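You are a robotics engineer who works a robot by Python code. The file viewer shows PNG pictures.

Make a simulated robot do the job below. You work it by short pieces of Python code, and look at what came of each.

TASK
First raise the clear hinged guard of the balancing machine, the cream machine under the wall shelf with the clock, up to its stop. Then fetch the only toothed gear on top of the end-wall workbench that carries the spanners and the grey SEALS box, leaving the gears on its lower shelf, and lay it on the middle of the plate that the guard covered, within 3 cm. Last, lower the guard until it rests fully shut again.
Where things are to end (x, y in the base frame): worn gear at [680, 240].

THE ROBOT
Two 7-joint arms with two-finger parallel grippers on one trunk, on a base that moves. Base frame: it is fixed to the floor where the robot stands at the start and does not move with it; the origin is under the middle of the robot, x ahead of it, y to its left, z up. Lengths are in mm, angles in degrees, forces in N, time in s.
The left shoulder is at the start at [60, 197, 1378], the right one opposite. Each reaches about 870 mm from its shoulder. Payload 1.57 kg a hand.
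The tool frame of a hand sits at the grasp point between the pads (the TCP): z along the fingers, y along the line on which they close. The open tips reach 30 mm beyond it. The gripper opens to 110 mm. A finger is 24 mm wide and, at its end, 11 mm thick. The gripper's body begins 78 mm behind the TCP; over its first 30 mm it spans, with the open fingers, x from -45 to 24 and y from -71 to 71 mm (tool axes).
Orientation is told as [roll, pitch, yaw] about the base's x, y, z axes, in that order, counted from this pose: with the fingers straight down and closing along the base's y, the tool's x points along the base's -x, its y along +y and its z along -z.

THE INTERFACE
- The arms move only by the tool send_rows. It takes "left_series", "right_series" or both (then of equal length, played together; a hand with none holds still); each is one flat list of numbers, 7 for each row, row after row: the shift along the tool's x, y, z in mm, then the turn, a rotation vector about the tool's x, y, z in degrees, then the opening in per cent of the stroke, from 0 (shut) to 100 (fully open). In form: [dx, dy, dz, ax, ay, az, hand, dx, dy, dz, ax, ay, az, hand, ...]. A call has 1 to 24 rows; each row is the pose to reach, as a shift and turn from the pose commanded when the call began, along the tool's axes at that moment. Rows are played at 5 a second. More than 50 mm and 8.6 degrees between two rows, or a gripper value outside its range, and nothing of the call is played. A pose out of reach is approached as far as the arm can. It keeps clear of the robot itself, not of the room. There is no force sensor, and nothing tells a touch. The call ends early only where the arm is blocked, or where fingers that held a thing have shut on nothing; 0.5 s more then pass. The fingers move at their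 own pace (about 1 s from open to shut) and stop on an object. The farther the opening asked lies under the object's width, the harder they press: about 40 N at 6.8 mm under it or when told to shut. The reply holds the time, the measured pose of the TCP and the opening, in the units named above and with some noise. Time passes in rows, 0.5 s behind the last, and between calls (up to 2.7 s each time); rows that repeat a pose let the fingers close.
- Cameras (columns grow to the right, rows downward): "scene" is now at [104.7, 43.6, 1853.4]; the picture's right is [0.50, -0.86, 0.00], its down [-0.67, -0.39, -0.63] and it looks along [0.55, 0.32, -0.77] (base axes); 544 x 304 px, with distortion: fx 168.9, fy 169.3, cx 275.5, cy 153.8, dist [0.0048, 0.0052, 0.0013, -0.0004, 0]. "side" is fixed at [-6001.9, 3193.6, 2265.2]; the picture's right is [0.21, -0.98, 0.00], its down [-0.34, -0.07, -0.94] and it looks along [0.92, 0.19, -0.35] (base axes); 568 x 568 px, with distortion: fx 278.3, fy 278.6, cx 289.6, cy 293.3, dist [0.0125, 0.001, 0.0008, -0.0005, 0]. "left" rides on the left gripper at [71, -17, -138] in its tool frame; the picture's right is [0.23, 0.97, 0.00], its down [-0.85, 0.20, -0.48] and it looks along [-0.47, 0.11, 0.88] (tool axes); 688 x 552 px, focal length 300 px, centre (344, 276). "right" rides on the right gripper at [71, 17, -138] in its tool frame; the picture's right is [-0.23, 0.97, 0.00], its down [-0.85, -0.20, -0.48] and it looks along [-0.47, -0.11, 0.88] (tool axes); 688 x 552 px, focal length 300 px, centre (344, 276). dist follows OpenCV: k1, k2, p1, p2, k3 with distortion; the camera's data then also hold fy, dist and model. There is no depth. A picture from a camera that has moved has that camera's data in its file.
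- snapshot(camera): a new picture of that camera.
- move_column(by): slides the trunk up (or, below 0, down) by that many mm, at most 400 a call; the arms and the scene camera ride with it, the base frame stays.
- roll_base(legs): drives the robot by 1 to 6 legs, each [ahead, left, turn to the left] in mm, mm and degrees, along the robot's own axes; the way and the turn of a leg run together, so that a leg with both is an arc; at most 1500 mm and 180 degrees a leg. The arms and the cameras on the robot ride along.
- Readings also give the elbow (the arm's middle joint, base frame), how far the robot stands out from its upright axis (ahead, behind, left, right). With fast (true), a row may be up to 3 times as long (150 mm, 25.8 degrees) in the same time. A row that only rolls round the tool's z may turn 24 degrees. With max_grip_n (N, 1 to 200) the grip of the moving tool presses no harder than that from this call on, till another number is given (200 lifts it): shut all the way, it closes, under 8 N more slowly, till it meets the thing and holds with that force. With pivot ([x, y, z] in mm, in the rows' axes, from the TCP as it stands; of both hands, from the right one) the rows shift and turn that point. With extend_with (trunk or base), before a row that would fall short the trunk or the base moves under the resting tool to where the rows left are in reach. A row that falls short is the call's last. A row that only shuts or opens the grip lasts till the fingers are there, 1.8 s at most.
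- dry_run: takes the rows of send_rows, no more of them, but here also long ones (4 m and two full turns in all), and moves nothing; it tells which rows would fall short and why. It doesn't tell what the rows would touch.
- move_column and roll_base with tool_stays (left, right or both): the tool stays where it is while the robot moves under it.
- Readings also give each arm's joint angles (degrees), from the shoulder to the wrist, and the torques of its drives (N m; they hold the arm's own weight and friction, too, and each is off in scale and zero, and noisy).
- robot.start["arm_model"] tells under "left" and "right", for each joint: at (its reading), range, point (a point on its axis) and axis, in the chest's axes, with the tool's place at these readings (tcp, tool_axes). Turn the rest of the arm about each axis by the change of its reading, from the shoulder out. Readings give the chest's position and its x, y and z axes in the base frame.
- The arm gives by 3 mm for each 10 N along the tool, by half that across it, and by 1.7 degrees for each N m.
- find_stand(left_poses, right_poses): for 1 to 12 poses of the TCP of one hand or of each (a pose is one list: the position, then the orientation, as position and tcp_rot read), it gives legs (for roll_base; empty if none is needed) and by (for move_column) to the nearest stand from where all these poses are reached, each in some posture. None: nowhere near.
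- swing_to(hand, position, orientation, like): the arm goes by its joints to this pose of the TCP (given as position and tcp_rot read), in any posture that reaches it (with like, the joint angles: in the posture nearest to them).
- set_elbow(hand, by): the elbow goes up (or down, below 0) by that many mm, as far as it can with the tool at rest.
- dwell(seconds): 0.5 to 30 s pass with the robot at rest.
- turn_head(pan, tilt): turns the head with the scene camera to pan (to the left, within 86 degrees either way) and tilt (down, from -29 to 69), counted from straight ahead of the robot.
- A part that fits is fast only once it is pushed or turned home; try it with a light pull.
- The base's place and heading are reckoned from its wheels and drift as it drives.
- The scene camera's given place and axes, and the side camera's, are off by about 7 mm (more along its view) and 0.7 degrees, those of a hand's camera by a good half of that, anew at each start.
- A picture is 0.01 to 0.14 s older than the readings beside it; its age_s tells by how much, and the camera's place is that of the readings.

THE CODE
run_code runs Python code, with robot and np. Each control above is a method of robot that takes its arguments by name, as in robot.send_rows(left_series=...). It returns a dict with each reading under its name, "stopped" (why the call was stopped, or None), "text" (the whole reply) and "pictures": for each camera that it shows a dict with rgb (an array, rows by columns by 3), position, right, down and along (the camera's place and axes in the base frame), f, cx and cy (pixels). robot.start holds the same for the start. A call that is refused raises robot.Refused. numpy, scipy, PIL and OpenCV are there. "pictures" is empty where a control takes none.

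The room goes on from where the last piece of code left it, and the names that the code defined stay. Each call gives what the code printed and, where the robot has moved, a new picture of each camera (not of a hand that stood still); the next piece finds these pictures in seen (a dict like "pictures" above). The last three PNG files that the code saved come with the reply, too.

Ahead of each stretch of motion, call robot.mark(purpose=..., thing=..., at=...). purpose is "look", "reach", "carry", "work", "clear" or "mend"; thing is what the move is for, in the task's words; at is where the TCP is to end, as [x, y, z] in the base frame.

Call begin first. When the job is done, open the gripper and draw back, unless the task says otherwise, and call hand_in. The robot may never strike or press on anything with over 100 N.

Request:
begin()

```text
The code runs in /workdir/runs/start0.
t: 0.0
left_position: [328.6, 309.8, 998.8]
left_tcp_rot: [-0.1, 0.0, 0.0]
left_opening: 110.0
left_joint angles: [22.6, 49.2, -0.1, 132.0, -5.3, -1.3, -17.4]
left_joint torques: [-0.54, -13.19, 0.28, -0.56, -0.07, 0.06, 0.03]
left_elbow: [300.4, 298.7, 1554.7]
right_position: [377.9, -51.2, 998.5]
right_tcp_rot: [-0.1, 0.0, -0.1]
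right_opening: 110.2
right_joint angles: [-25.5, 51.3, -0.9, 120.0, 4.4, 8.6, 20.6]
right_joint torques: [0.21, -12.05, -0.69, -1.93, -0.03, -0.12, 0.04]
right_elbow: [298.2, -83.1, 1544.3]
trunk travel left (down, up): [-873.0, 117.0]
robot x, y, heading: [1.3, 4.5, 0.1]
stands out: [427.0, 322.0, 381.0, 302.0]
chest position: [4.0, 1.3, 1376.8]
chest axes: [[1.0, 0.0, -0.0022], [0.0, 1.0, -0.0013], [0.0022, 0.0013, 1.0]]
head pan, tilt: [30.3, 50.5]
at 0 s; pictures: scene, right, left, side
```

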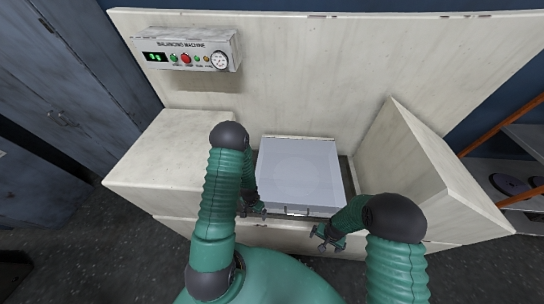

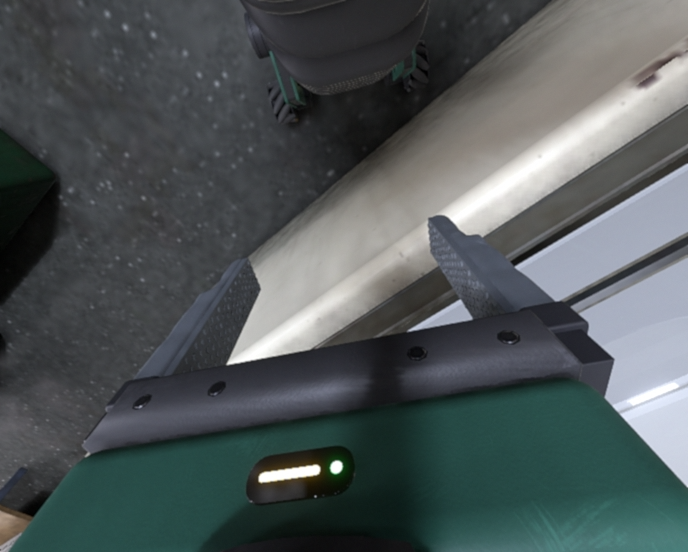

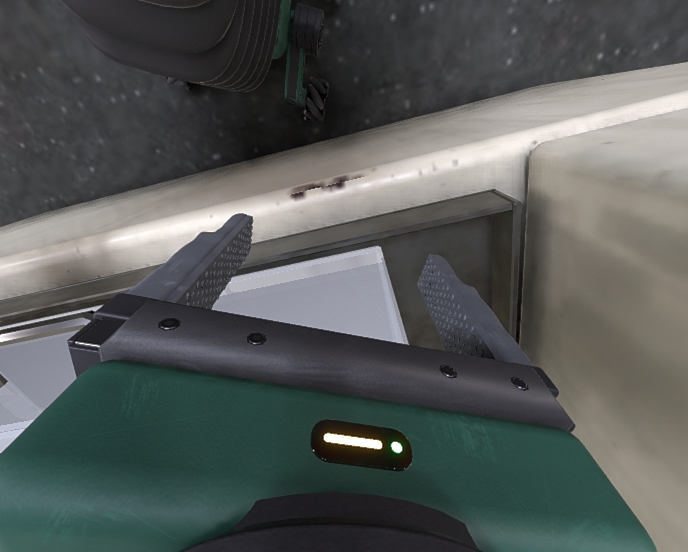

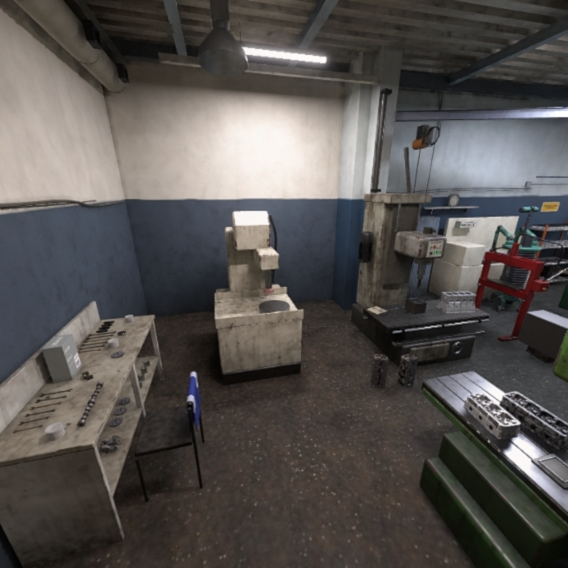

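```python
from PIL import Image
import cv2, json
S=robot.start
for k,v in S.items():
    if k not in('pictures','text'): print(k,v)
for k,p in S['pictures'].items():
    print(k,{a:b for a,b in p.items() if a!='rgb'})
def save(p,name,box=None,s=3):
    im=Image.fromarray(np.asarray(p['rgb']).astype(np.uint8))
    if box: im=im.crop(box)
    im=im.resize((int(im.width*s),int(im.height*s)),Image.LANCZOS); im.save(name)
save(S['pictures']['scene'],'a.png',s=3)
save(S['pictures']['side'],'b.png',(0,280,230,568),5)
save(S['pictures']['side'],'c.png',(340,170,568,450),5)
```

```text
stopped None
t 0.0
left_position [328.6, 309.8, 998.8]
left_tcp_rot [-0.1, 0.0, 0.0]
left_opening 110.0
left_joint angles [22.6, 49.2, -0.1, 132.0, -5.3, -1.3, -17.4]
left_joint torques [-0.54, -13.19, 0.28, -0.56, -0.07, 0.06, 0.03]
left_elbow [300.4, 298.7, 1554.7]
right_position [377.9, -51.2, 998.5]
right_tcp_rot [-0.1, 0.0, -0.1]
right_opening 110.2
right_joint angles [-25.5, 51.3, -0.9, 120.0, 4.4, 8.6, 20.6]
right_joint torques [0.21, -12.05, -0.69, -1.93, -0.03, -0.12, 0.04]
right_elbow [298.2, -83.1, 1544.3]
trunk travel left (down, up) [-873.0, 117.0]
robot x, y, heading [1.3, 4.5, 0.1]
stands out [427.0, 322.0, 381.0, 302.0]
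chest position [4.0, 1.3, 1376.8]
chest axes [[1.0, 0.0, -0.0022], [0.0, 1.0, -0.0013], [0.0022, 0.0013, 1.0]]
head pan, tilt [30.3, 50.5]
arm_model {'left': {'at': [22.6, 49.22, -0.14, 131.97, -5.32, -1.27, -17.38], 'range': [[-129.0, 129.0], [-18.0, 155.0], [-147.0, 147.0], [2.0, 147.0], [-164.0, 164.0], [-115.0, 115.0], [-172.0, 172.0]], 'point': [[57.2, 195.6, -98.7], [57.0, 195.4, 1.3], [122.0, 222.5, 62.4], [295.1, 294.6, 178.0], [326.1, 307.8, 78.4], [322.3, 306.7, -132.0], [322.6, 306.8, -202.0]], 'axis': [[-0.0022, -0.0013, 1.0], [-0.3843, 0.9232, 0.0003], [-0.6977, -0.2902, -0.655], [-0.3858, 0.9226, 0.0022], [0.0178, 0.0051, 0.9998], [-0.2986, 0.9544, 0.0005], [-0.0034, -0.0015, 1.0]], 'slides': [False, False, False, False, False, False, False], 'tcp': [323.2, 307.1, -375.0], 'tool_axes': [[-1.0, 0.0, -0.0034], [0.0, 1.0, 0.0015], [0.0034, 0.0015, -1.0]]}, 'right': {'at': [-25.47, 51.34, -0.88, 119.98, 4.39, 8.64, 20.59], 'range': [[-129.0, 129.0], [-18.0, 155.0], [-147.0, 147.0], [2.0, 147.0], [-164.0, 164.0], [-115.0, 115.0], [-172.0, 172.0]], 'point': [[57.2, -198.8, -99.2], [57.0, -198.9, 0.8], [122.5, -167.7, 59.2], [295.8, -85.8, 167.9], [341.9, -65.6, 75.5], [372.2, -54.2, -132.4], [372.4, -54.1, -202.4]], 'axis': [[0.0022, 0.0013, -1.0], [-0.4301, 0.9028, 0.0002], [0.7036, 0.335, 0.6267], [-0.4213, 0.9068, -0.0118], [0.1441, 0.0541, -0.9881], [-0.3515, 0.9362, 0.0], [0.0035, 0.0014, -1.0]], 'slides': [False, False, False, False, False, False, False], 'tcp': [373.0, -53.9, -375.4], 'tool_axes': [[-1.0, 0.0001, -0.0035], [0.0001, 1.0, 0.0014], [0.0035, 0.0014, -1.0]]}}
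scene {'position': array([ 104.7,   43.6, 1853.4]), 'right': array([ 0.5045, -0.8634,  0.    ]), 'down': array([-0.6675, -0.3901, -0.6343]), 'along': array([ 0.5476,  0.32  , -0.7731]), 'f': 168.9, 'cx': 275.5, 'cy': 153.8, 'fy': 169.3, 'dist': array([ 0.0048,  0.0052,  0.0013, -0.0004,  0.    ]), 'model': 'radial', 'age_s': 0.088}
right {'position': array([ 307. ,  -34.2, 1137.8]), 'right': array([ 2.270e-01,  9.739e-01, -5.000e-04]), 'down': array([ 0.8549, -0.1991,  0.4791]), 'along': array([ 0.4665, -0.1092, -0.8778]), 'f': 300.0, 'cx': 344.0, 'cy': 276.0, 'age_s': 0.098}
left {'position': array([ 257.8,  293. , 1137.6]), 'right': array([-2.262e-01,  9.741e-01,  5.000e-04]), 'down': array([0.8564, 0.1987, 0.4766]), 'along': array([ 0.4641,  0.1083, -0.8791]), 'f': 300.0, 'cx': 344.0, 'cy': 276.0, 'age_s': 0.085}
side {'position': array([-6001.9,  3193.6,  2265.2]), 'right': array([ 0.2061, -0.9785,  0.    ]), 'down': array([-0.3418, -0.072 , -0.937 ]), 'along': array([ 0.9169,  0.1931, -0.3493]), 'f': 278.3, 'cx': 289.6, 'cy': 293.3, 'fy': 278.6, 'dist': array([ 0.0125,  0.001 ,  0.0008, -0.0005,  0.    ]), 'model': 'radial', 'age_s': 0.073}
at 0 s; pictures: a.png, b.png, c.png
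```

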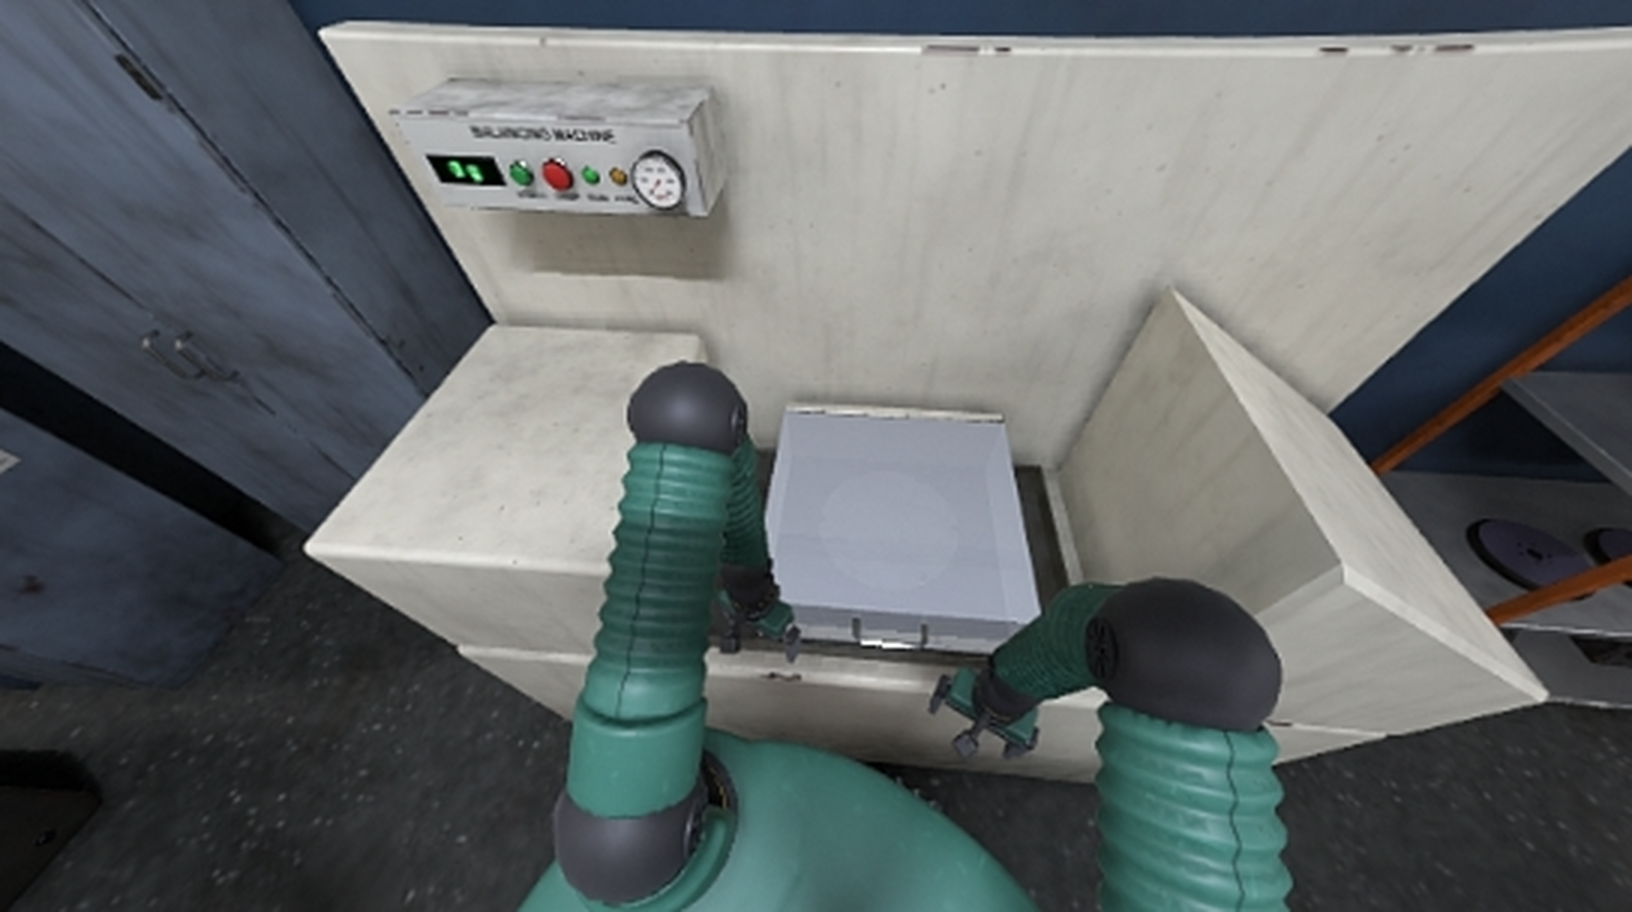

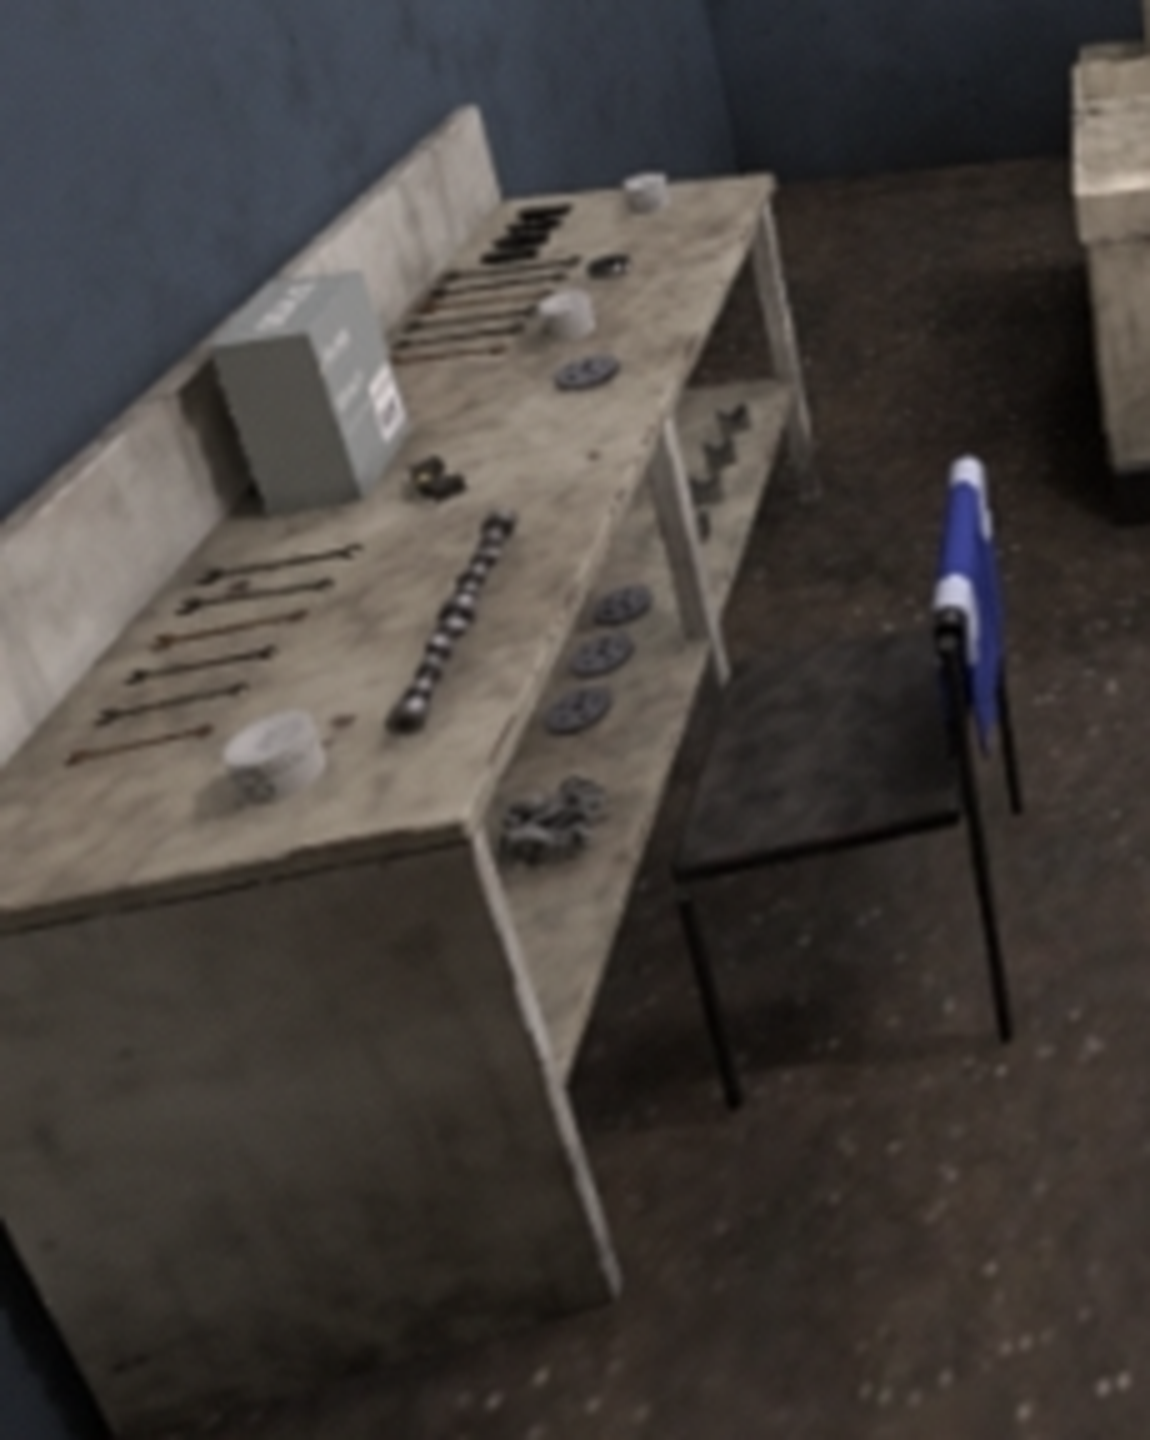

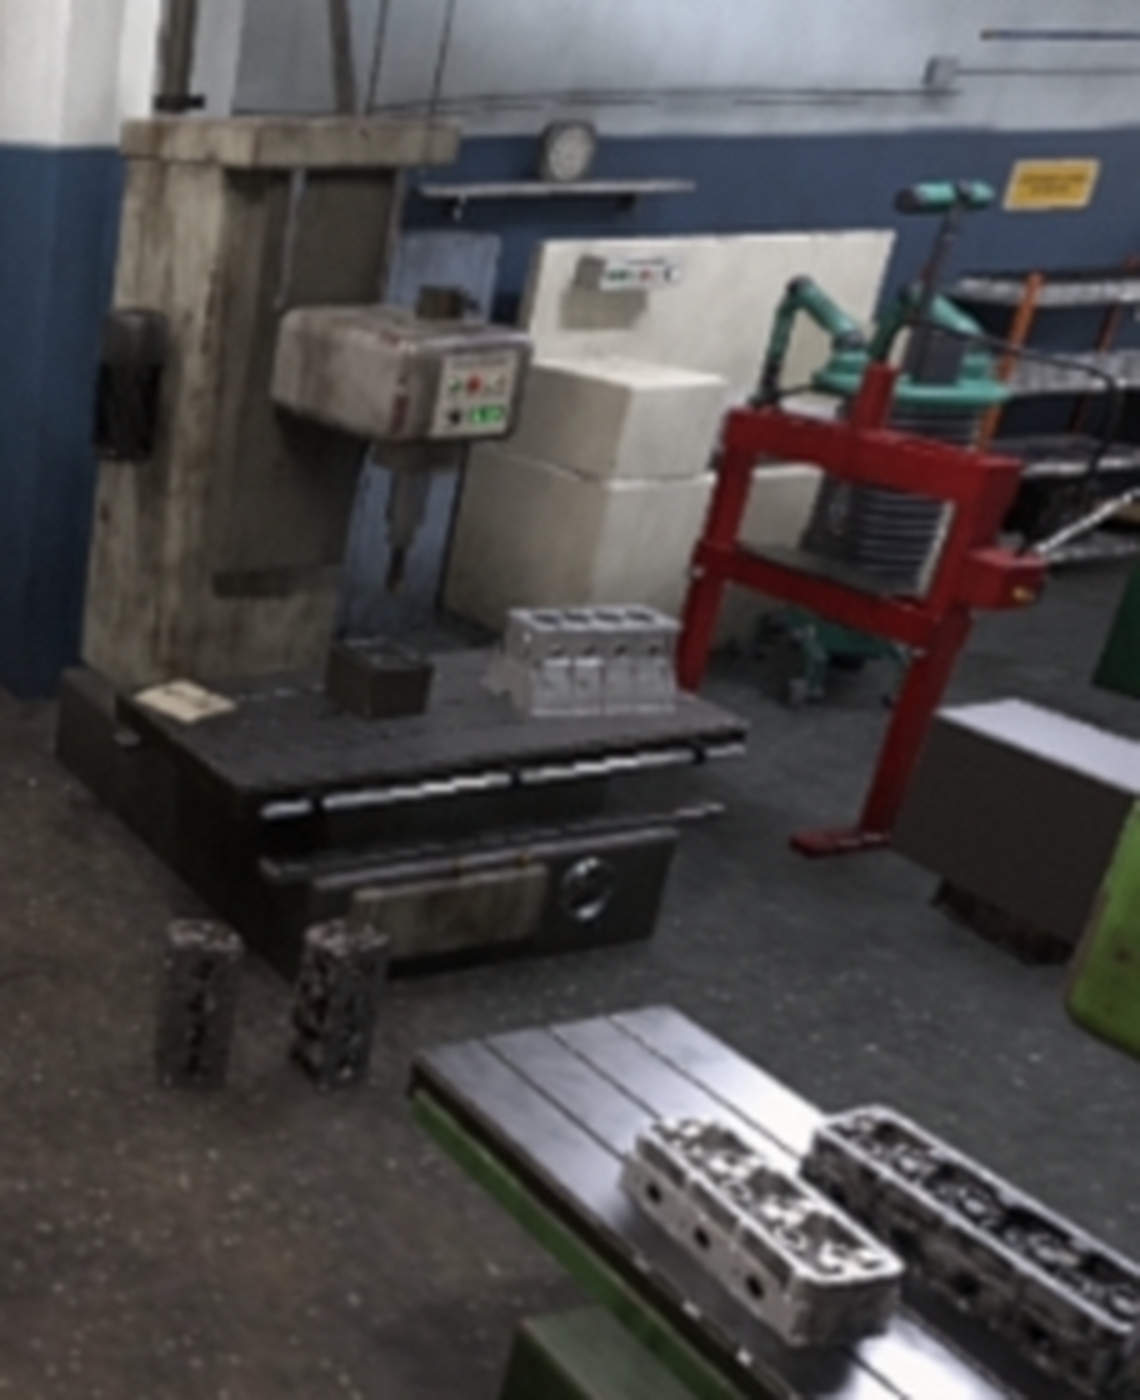

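```python
from scipy.spatial.transform import Rotation as Rot
np.set_printoptions(precision=1,suppress=True)
def K(p): return np.array([[p['f'],0,p['cx']],[0,p.get('fy',p['f']),p['cy']],[0,0,1.]])
def Rc(p): return np.array([p['right'],p['down'],p['along']],float).T
def ray(p,u,v):
    d=np.array(p.get('dist',np.zeros(5)),float)
    x=cv2.undistortPoints(np.array([[[u,v]]],float),K(p),d)[0,0]
    r=Rc(p)@np.array([x[0],x[1],1]); return r/np.linalg.norm(r)
def onz(p,u,v,z):
    r=ray(p,u,v); o=np.array(p['position'],float); return o+r*(z-o[2])/r[2]
def proj(p,X):
    X=np.atleast_2d(np.array(X,float)); c=(X-np.array(p['position']))@Rc(p)
    d=np.array(p.get('dist',np.zeros(5)),float)
    uv,_=cv2.projectPoints(c,np.zeros(3),np.zeros(3),K(p),d); return uv[:,0]
def tri(*obs):
    A=np.zeros((3,3));b=np.zeros(3)
    for p,u,v in obs:
        r=ray(p,u,v);M=np.eye(3)-np.outer(r,r);A+=M;b+=M@np.array(p['position'])
    X=np.linalg.solve(A,b)
    return X,[float(np.linalg.norm(np.cross(X-np.array(p['position']),ray(p,u,v)))) for p,u,v in obs]
from PIL import ImageDraw
def zoom(p,name,box=None,s=4,step=20,pts=None,lines=None,gain=1):
    a=np.clip(np.asarray(p['rgb']).astype(float)*gain,0,255).astype(np.uint8)
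    im=Image.fromarray(a)
    if box is None: box=(0,0,im.width,im.height)
    im=im.crop(box); im=im.resize((int(im.width*s),int(im.height*s)),Image.BICUBIC)
    d=ImageDraw.Draw(im)
    T=lambda u,v:((u+.5-box[0])*s,(v+.5-box[1])*s)
    for u in range((box[0]//step+1)*step,box[2],step):
        x=T(u,0)[0]; d.line([(x,0),(x,8)],fill='yellow'); d.text((x+2,8),str(u),fill='yellow')
        for v in range((box[1]//step+1)*step,box[3],step):
            y=T(u,v)[1]; d.point([(x,y),(x+1,y),(x-1,y),(x,y+1),(x,y-1)],fill='yellow')
    for v in range((box[1]//step+1)*step,box[3],step):
        y=T(0,v)[1]; d.line([(0,y),(8,y)],fill='yellow'); d.text((10,y-5),str(v),fill='yellow')
    if pts is not None:
        for u,v in pts:
            x,y=T(u,v); d.ellipse([x-3,y-3,x+3,y+3],outline='red')
    if lines is not None:
        for L in lines: d.line([T(u,v) for u,v in L],fill='red')
    im.save(name)
def avg(cam,n=6):
    ps=[robot.snapshot(camera=cam)['pictures'][cam] for i in range(n)]
    q=dict(ps[-1]); q['rgb']=np.mean([np.asarray(p['rgb']).astype(float) for p in ps],0); return q
P0=S['pictures']
zoom(P0['scene'],'a.png',(230,120,380,250),9,10)
zoom(P0['left'],'b.png',(0,200,300,480),4,20)
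zoom(P0['right'],'c.png',(400,150,688,480),4,20)
```

```text
at 0 s; pictures: a.png, b.png, c.png
```

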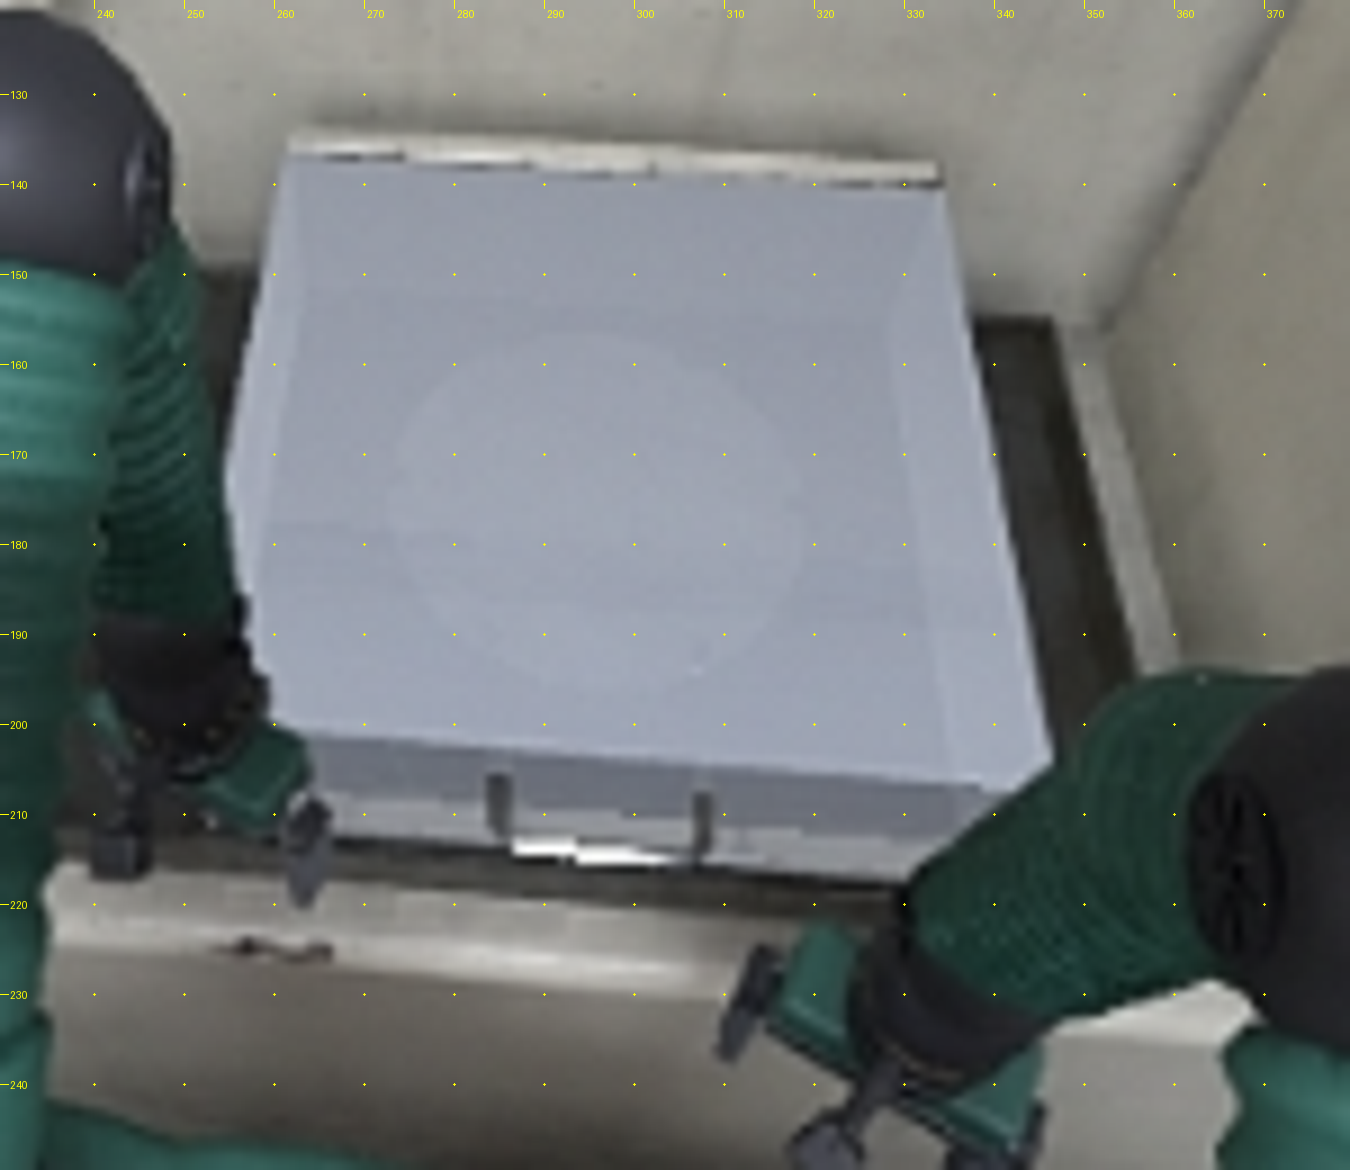

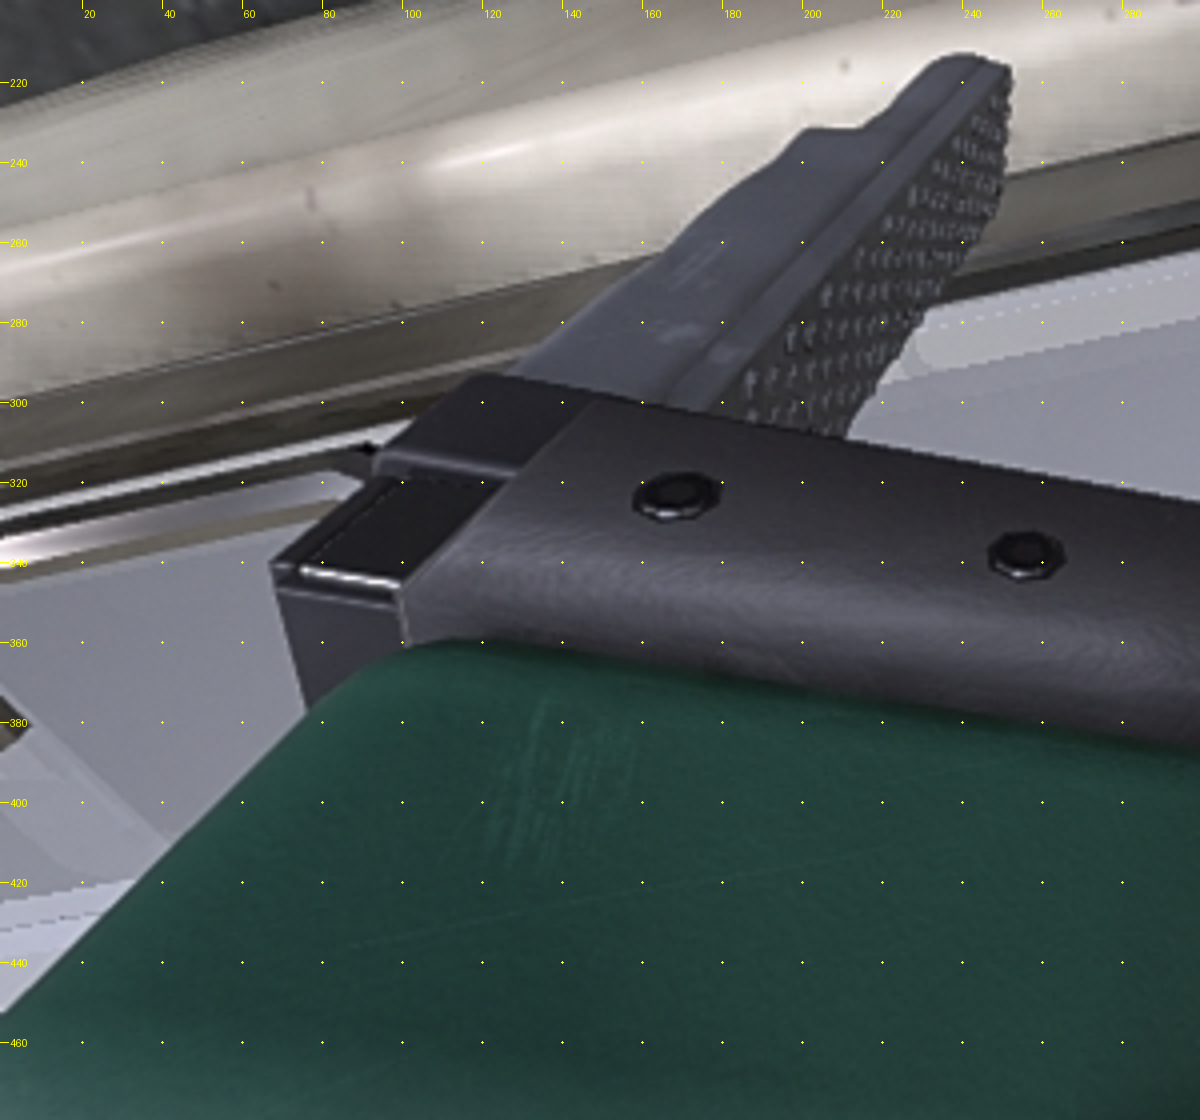

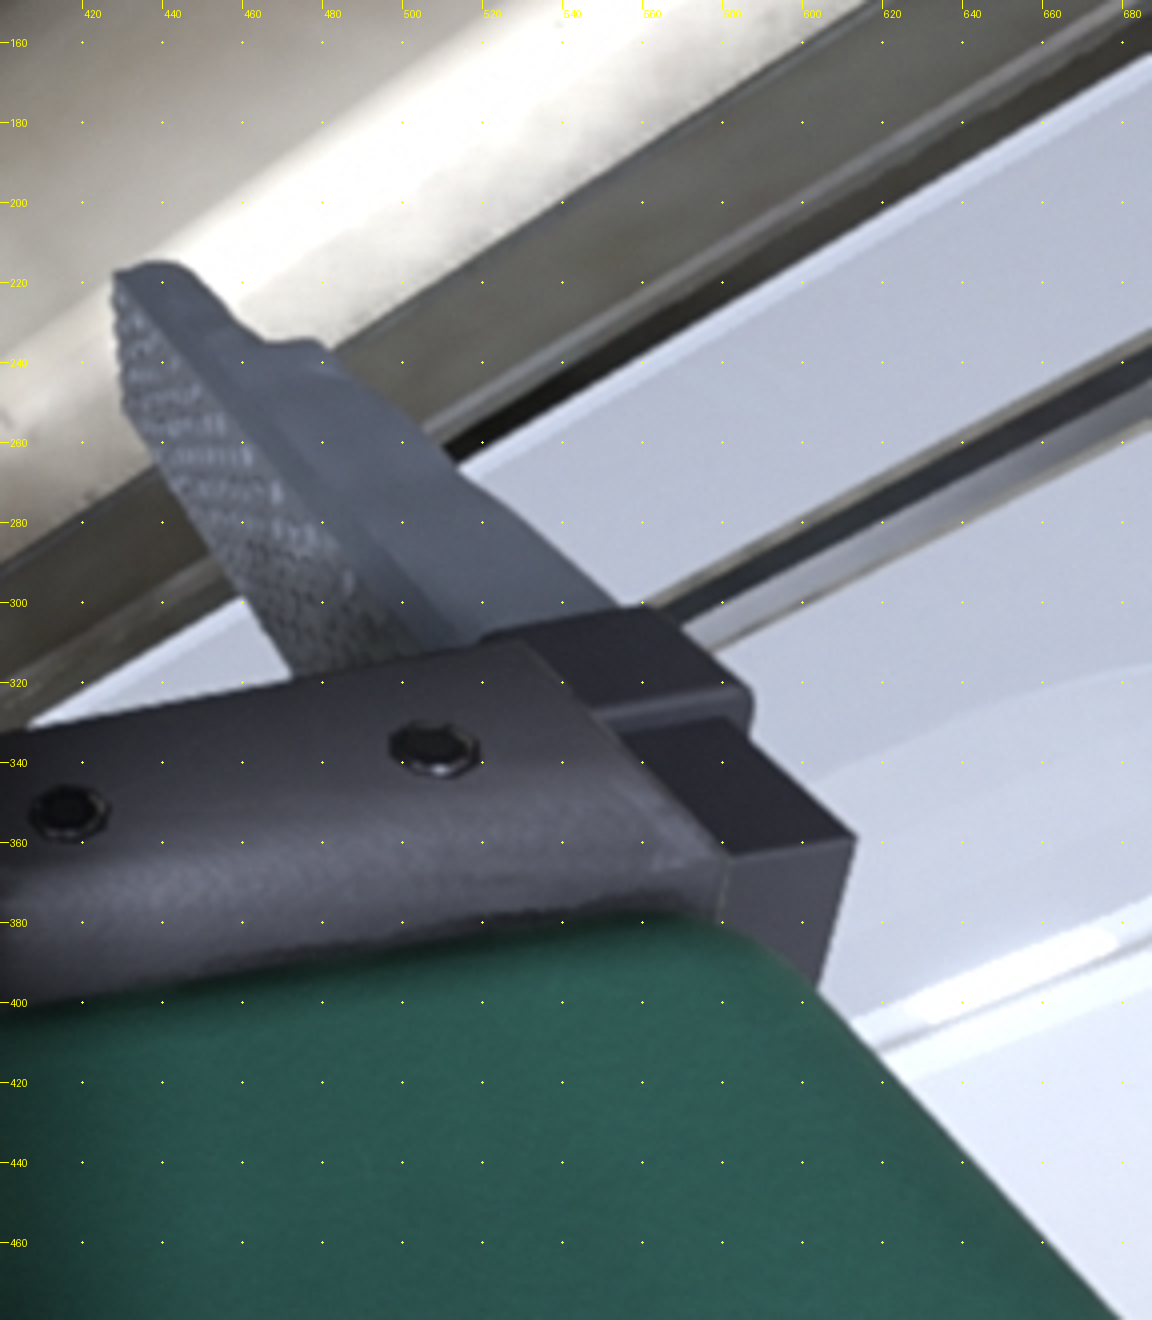

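```python
sc,lf,rt,sd=P0['scene'],P0['left'],P0['right'],P0['side']
L={'bar':[(sc,(286,213.4),(307,215)),(lf,(0,338),(80,319.5)),(rt,(575,305),(686,244.5))],
'ftop':[(sc,(263,200.8),(338,207)),(rt,(620,413),(686,386)),(lf,(0,432),(24,428))],
'fbot':[(sc,(267,212.3),(330,217.5)),(rt,(515,265),(686,163)),(lf,(232,276),(380,246))],
'tray':[(sc,(237,215.5),(328,222)),(rt,(482,236),(616,150)),(lf,(0,299),(495,190))],
'back':[(sc,(261.5,137),(334.5,140.7))]}
for k,v in L.items():
    for p,a,b in v:
        d=onz(p,*a,900)-onz(p,*b,900); print(k,round((np.degrees(np.arctan2(d[1],d[0]))-90+90)%180-90,2))
def frame(yaw):
    a=np.radians(yaw); return np.array([np.cos(a),np.sin(a),0]),np.array([-np.sin(a),np.cos(a),0])
for yaw in (24,25,26):
  U,V=frame(yaw)
  for k,v in L.items():
    if len(v)<2: continue
    A=[];B=[]
    for p,a,b in v:
        for q in(a,b):
            r=ray(p,*q);o=np.array(p['position']); n=np.array([-r[2],r@U]);n/=np.linalg.norm(n)
            A.append(n);B.append(n@[o@U,o[2]])
    x=np.linalg.lstsq(np.array(A),np.array(B),rcond=None)[0]; print(yaw,k,x,np.array(A)@x-B)
print(tri((sc,261.5,225),(lf,326,185),(rt,665,68)))
for z in (800,850,900,950): print(z,onz(sc,296,176,z))
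```

```text
bar 25.97
bar 27.36
bar 27.75
ftop 25.41
ftop 27.44
ftop 26.04
fbot 25.62
fbot 26.05
fbot 25.55
tray 26.3
tray 25.62
tray 25.95
back 26.26
24 bar [437.9 980.5] [ 2.5 -1.  -2.7  0.5 -1.   1.8]
24 ftop [ 473.9 1028.9] [ 4.5 -4.1 -0.1  0.9 -0.7 -0.4]
24 fbot [475.9 866.4] [ 4.1 -5.6 -2.2  2.2 -1.2  2.6]
24 tray [465.1 807.8] [ 11.2  -9.8   0.2   3.8 -12.7   7.4]
25 bar [436.8 980.2] [ 1.8  0.1 -2.4 -0.1 -0.7  1.4]
25 ftop [ 472.5 1028.8] [ 1.6 -0.9  0.2  0.9 -1.  -0.8]
25 fbot [475.8 866.3] [ 2.6 -1.1 -0.9  1.3 -1.6 -0.3]
25 tray [469.6 796.4] [ 7.5 -4.5 -0.2  1.2 -7.   3.1]
26 bar [435.6 980. ] [ 1.1  1.1 -2.1 -0.7 -0.3  1. ]
26 ftop [ 471.  1028.8] [-1.3  2.4  0.6  0.9 -1.2 -1.2]
26 fbot [475.3 866.7] [ 1.   3.3  0.5  0.6 -2.1 -3.2]
26 tray [471.  791.9] [ 3.   0.3  0.4 -0.5 -1.3 -1.9]
(array([339.2, 285.8, 772.4]), [5.2504432628560265, 4.999155687611139, 3.7018117085111437])
800 [746.1 245.5 800. ]
850 [715.7 235.9 850. ]
900 [685.2 226.3 900. ]
950 [654.8 216.8 950. ]
at 0 s; pictures: none, as the robot has not moved
```

```python
YAW=25.8
U,V=frame(YAW); Z=np.array([0,0,1.])
M=np.array([U,V,Z]).T
m=lambda X:np.array(X,float)@M
w=lambda x:M@np.array(x,float)
for nm,q,z in [('backL',(261.3,136.8),1029),('backR',(334.5,140.7),1029),('postL',(261.8,133.8),1029),('postR',(333.6,137.5),1029),('rightedge',(346.5,203),1029),('barL',(284.8,213.2),980),('barR',(307.6,214.8),980),('rootL',(285,205.5),980),('rootR',(307.6,207.5),980),('plate',(296,176.5),900),('plate',(296,176.5),880),('pL',(273,176),890),('pR',(319,177),890),('pB',(296,156.5),890),('pF',(296,197),890),('trayBR',(346.5,155),866),('inBR',(328,155.5),866)]:
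    print(nm,m(onz(sc,*q,z)))
print('fbotL',m(onz(lf,380,246,866)), 'barLend',m(onz(lf,90,313,980)))
print('TCPs',m(S['left_position']),m(S['right_position']))
# left box
print('box FL',tri((sc,101.5,182.5),(sd,466,247)))
print('panel TL',tri((sc,107,10.5),(sd,449,218)))
for q in [(101.5,182.5),(165,108.5),(233,111.5),(203,187)]: print(m(onz(sc,*q,1150)))
sdA=avg('side',8); scA=avg('scene',8)
zoom(sdA,'a.png',(0,180,300,568),4,20,gain=1.5)
zoom(sdA,'b.png',(268,180,568,568),4,20,gain=1.5)
print('side cam',m(sd['position']))
```

```text
backL [ 930.3  156.  1029. ]
backR [ 932.5 -340.8 1029. ]
postL [ 959.9  156.4 1029. ]
postR [ 962.7 -339.  1029. ]
rightedge [ 494. -339. 1029.]
barL [435.1 -29.4 980. ]
barR [ 436.1 -147.   980. ]
rootL [476.3 -28.7 980. ]
rootR [ 474.8 -148.6  980. ]
plate [711.6 -94.5 900. ]
plate [724.1 -96.3 880. ]
pL [709.7  57.3 890. ]
pR [ 726.1 -247.4  890. ]
pB [887.6 -95.1 890. ]
pF [572.3 -95.6 890. ]
trayBR [ 951.4 -475.6  866. ]
inBR [ 935.5 -336.5  866. ]
fbotL [478.5 161.  866. ] barLend [433.4 -31.6 980. ]
TCPs [430.7 135.9 998.8] [ 317.9 -210.6  998.5]
box FL (array([  50.9,  920.9, 1190.2]), [14.066922315164904, 14.066922315164874])
panel TL (array([ 569.2, 1173.9, 1683.7]), [16.949891331699344, 16.94989133169944])
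[ 453.1  837.5 1150. ]
[1030.6  827.8 1150. ]
[1034.9  355.  1150. ]
[ 464.6  358.2 1150. ]
side cam [-4013.7  5487.5  2265.2]
at 0 s; pictures: a.png, b.png
```

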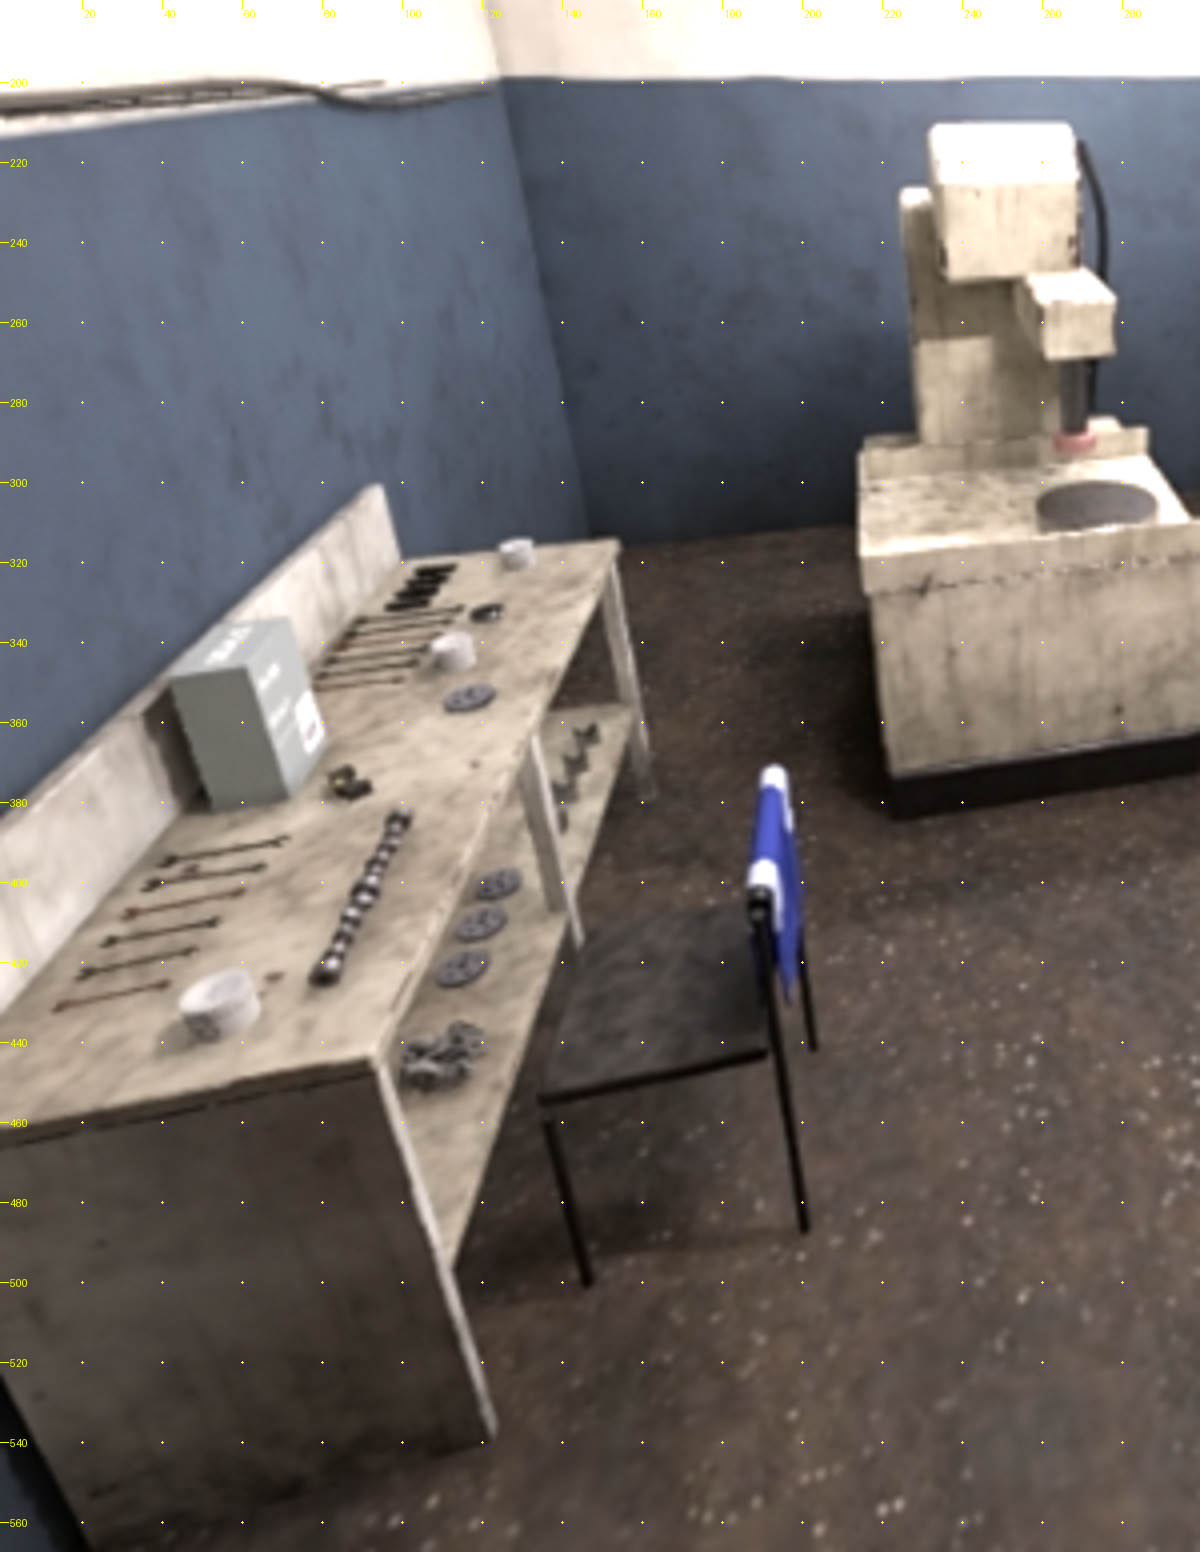

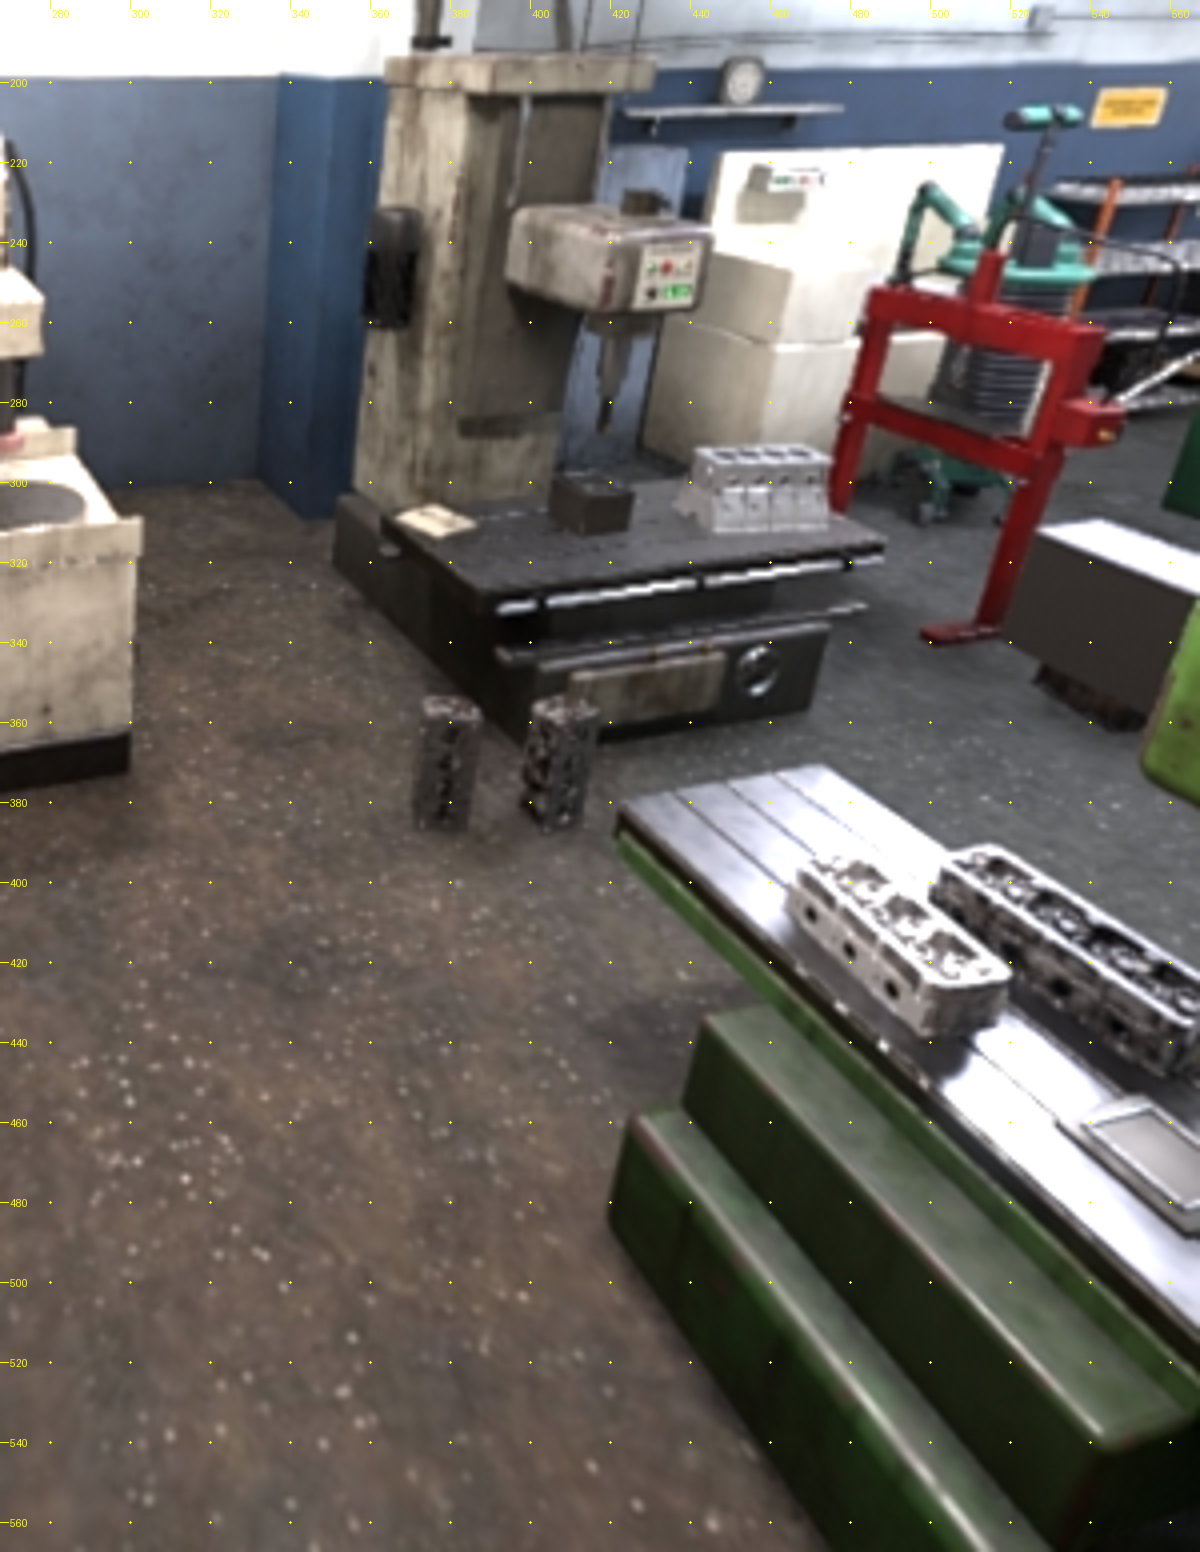

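```python
def topview(p,name,z=0,ur=(-4500,1500),vr=(-1000,7500),res=6,gain=1.5,pts=None,grid=500,Tf=None):
    us=np.arange(ur[1],ur[0],-res); vs=np.arange(vr[1],vr[0],-res)
    VV,UU=np.meshgrid(vs,us)
    X=np.stack([UU,VV,np.full_like(UU,z)],-1).reshape(-1,3).astype(float)@M.T
    c=(X-np.array(p['position']))@Rc(p)
    ok=c[:,2]>1; x=c[:,0]/np.maximum(c[:,2],1);y=c[:,1]/np.maximum(c[:,2],1)
    k1,k2,p1,p2,k3=p.get('dist',np.zeros(5)); r2=x*x+y*y; f=1+k1*r2+k2*r2*r2
    xd=x*f+2*p1*x*y+p2*(r2+2*x*x); yd=y*f+p1*(r2+2*y*y)+2*p2*x*y
    u=(p['f']*xd+p['cx']);v=(p.get('fy',p['f'])*yd+p['cy']);u[~ok]=-10
    a=cv2.remap(np.clip(np.asarray(p['rgb']).astype(np.float32)*gain,0,255),np.clip(u,-99,9999).reshape(UU.shape).astype(np.float32),np.clip(v,-99,9999).reshape(UU.shape).astype(np.float32),cv2.INTER_CUBIC)
    im=Image.fromarray(np.clip(a,0,255).astype(np.uint8)); d=ImageDraw.Draw(im)
    T=lambda u,v:((vr[1]-v)/res,(ur[1]-u)/res)
    for u in range(int(np.ceil(ur[0]/grid))*grid,int(ur[1]),grid):
        d.text((2,T(u,0)[1]-5),'u%d'%u,fill='yellow')
        for v in range(int(np.ceil(vr[0]/grid))*grid,int(vr[1]),grid):
            x,y=T(u,v); d.line([(x-3,y),(x+3,y)],fill='yellow');d.line([(x,y-3),(x,y+3)],fill='yellow')
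            d.text((x-10,2),'v%d'%v,fill='yellow')
    if pts is not None:
        for q in pts:
            x,y=T(q[0],q[1]); r=(q[2] if len(q)>2 else 3*res)/res; d.ellipse([x-r,y-r,x+r,y+r],outline='red')
    im.save(name)
topview(sdA,'a.png')
for nm,q in dict(benchleg0=(122,538),benchleg1=(144,416),benchleg2=(162,379),chair1=(146,501),chair2=(200,487),chair3=(203,441),grL=(223,384),grR=(300,372),head1=(378,387),head2=(406,387),boreR=(470,357),boreL=(402,368),press=(498,340),boxa=(526,350),boxb=(552,362),green=(420,484),wheel=(498,311)).items(): print(nm,m(onz(sd,*q,0)))
for z in (800,850,900): print(z,'gear',m(onz(sd,116.5,353.5,z)),'corner',m(onz(sd,93,443,z)),m(onz(sd,154,315,z)),'table',m(onz(sd,422,381,z)),m(onz(sd,473,371,z)))
```

```text
benchleg0 [-2528.4  6312.2     0. ]
benchleg1 [-1367.8  6429.3     0. ]
benchleg2 [-752.8 6353.9    0. ]
chair1 [-2307.3  6209.1     0. ]
chair2 [-2299.4  5811.      0. ]
chair3 [-1849.5  5807.5     0. ]
grL [-1043.   5603.9     0. ]
grR [-1041.8  4609.5     0. ]
head1 [-1555.9  3764.4     0. ]
head2 [-1636.4  3431.8     0. ]
boreR [-1282.1  2133.9     0. ]
boreL [-1285.5  3244.4     0. ]
press [-987.  1299.7    0. ]
boxa [-1321.3  1166.8     0. ]
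boxb [-1645.6  1130.6     0. ]
green [-2705.8  4062.2     0. ]
wheel [-75.  256.2   0. ]
800 gear [-1389.4  6532.6   800. ] corner [-2460.1  6347.3   800. ] [-540.5 6364.1  800. ] table [-2442.1  3985.4   800. ] [-2428.8  3470.3   800. ]
850 gear [-1479.  6497.   850.] corner [-2513.2  6318.    850. ] [-659.  6334.2  850. ] table [-2495.8  4036.7   850. ] [-2482.9  3539.2   850. ]
900 gear [-1568.5  6461.3   900. ] corner [-2566.2  6288.7   900. ] [-777.5 6304.3  900. ] table [-2549.4  4088.    900. ] [-2537.  3608.   900.]
at 0 s; pictures: a.png
```

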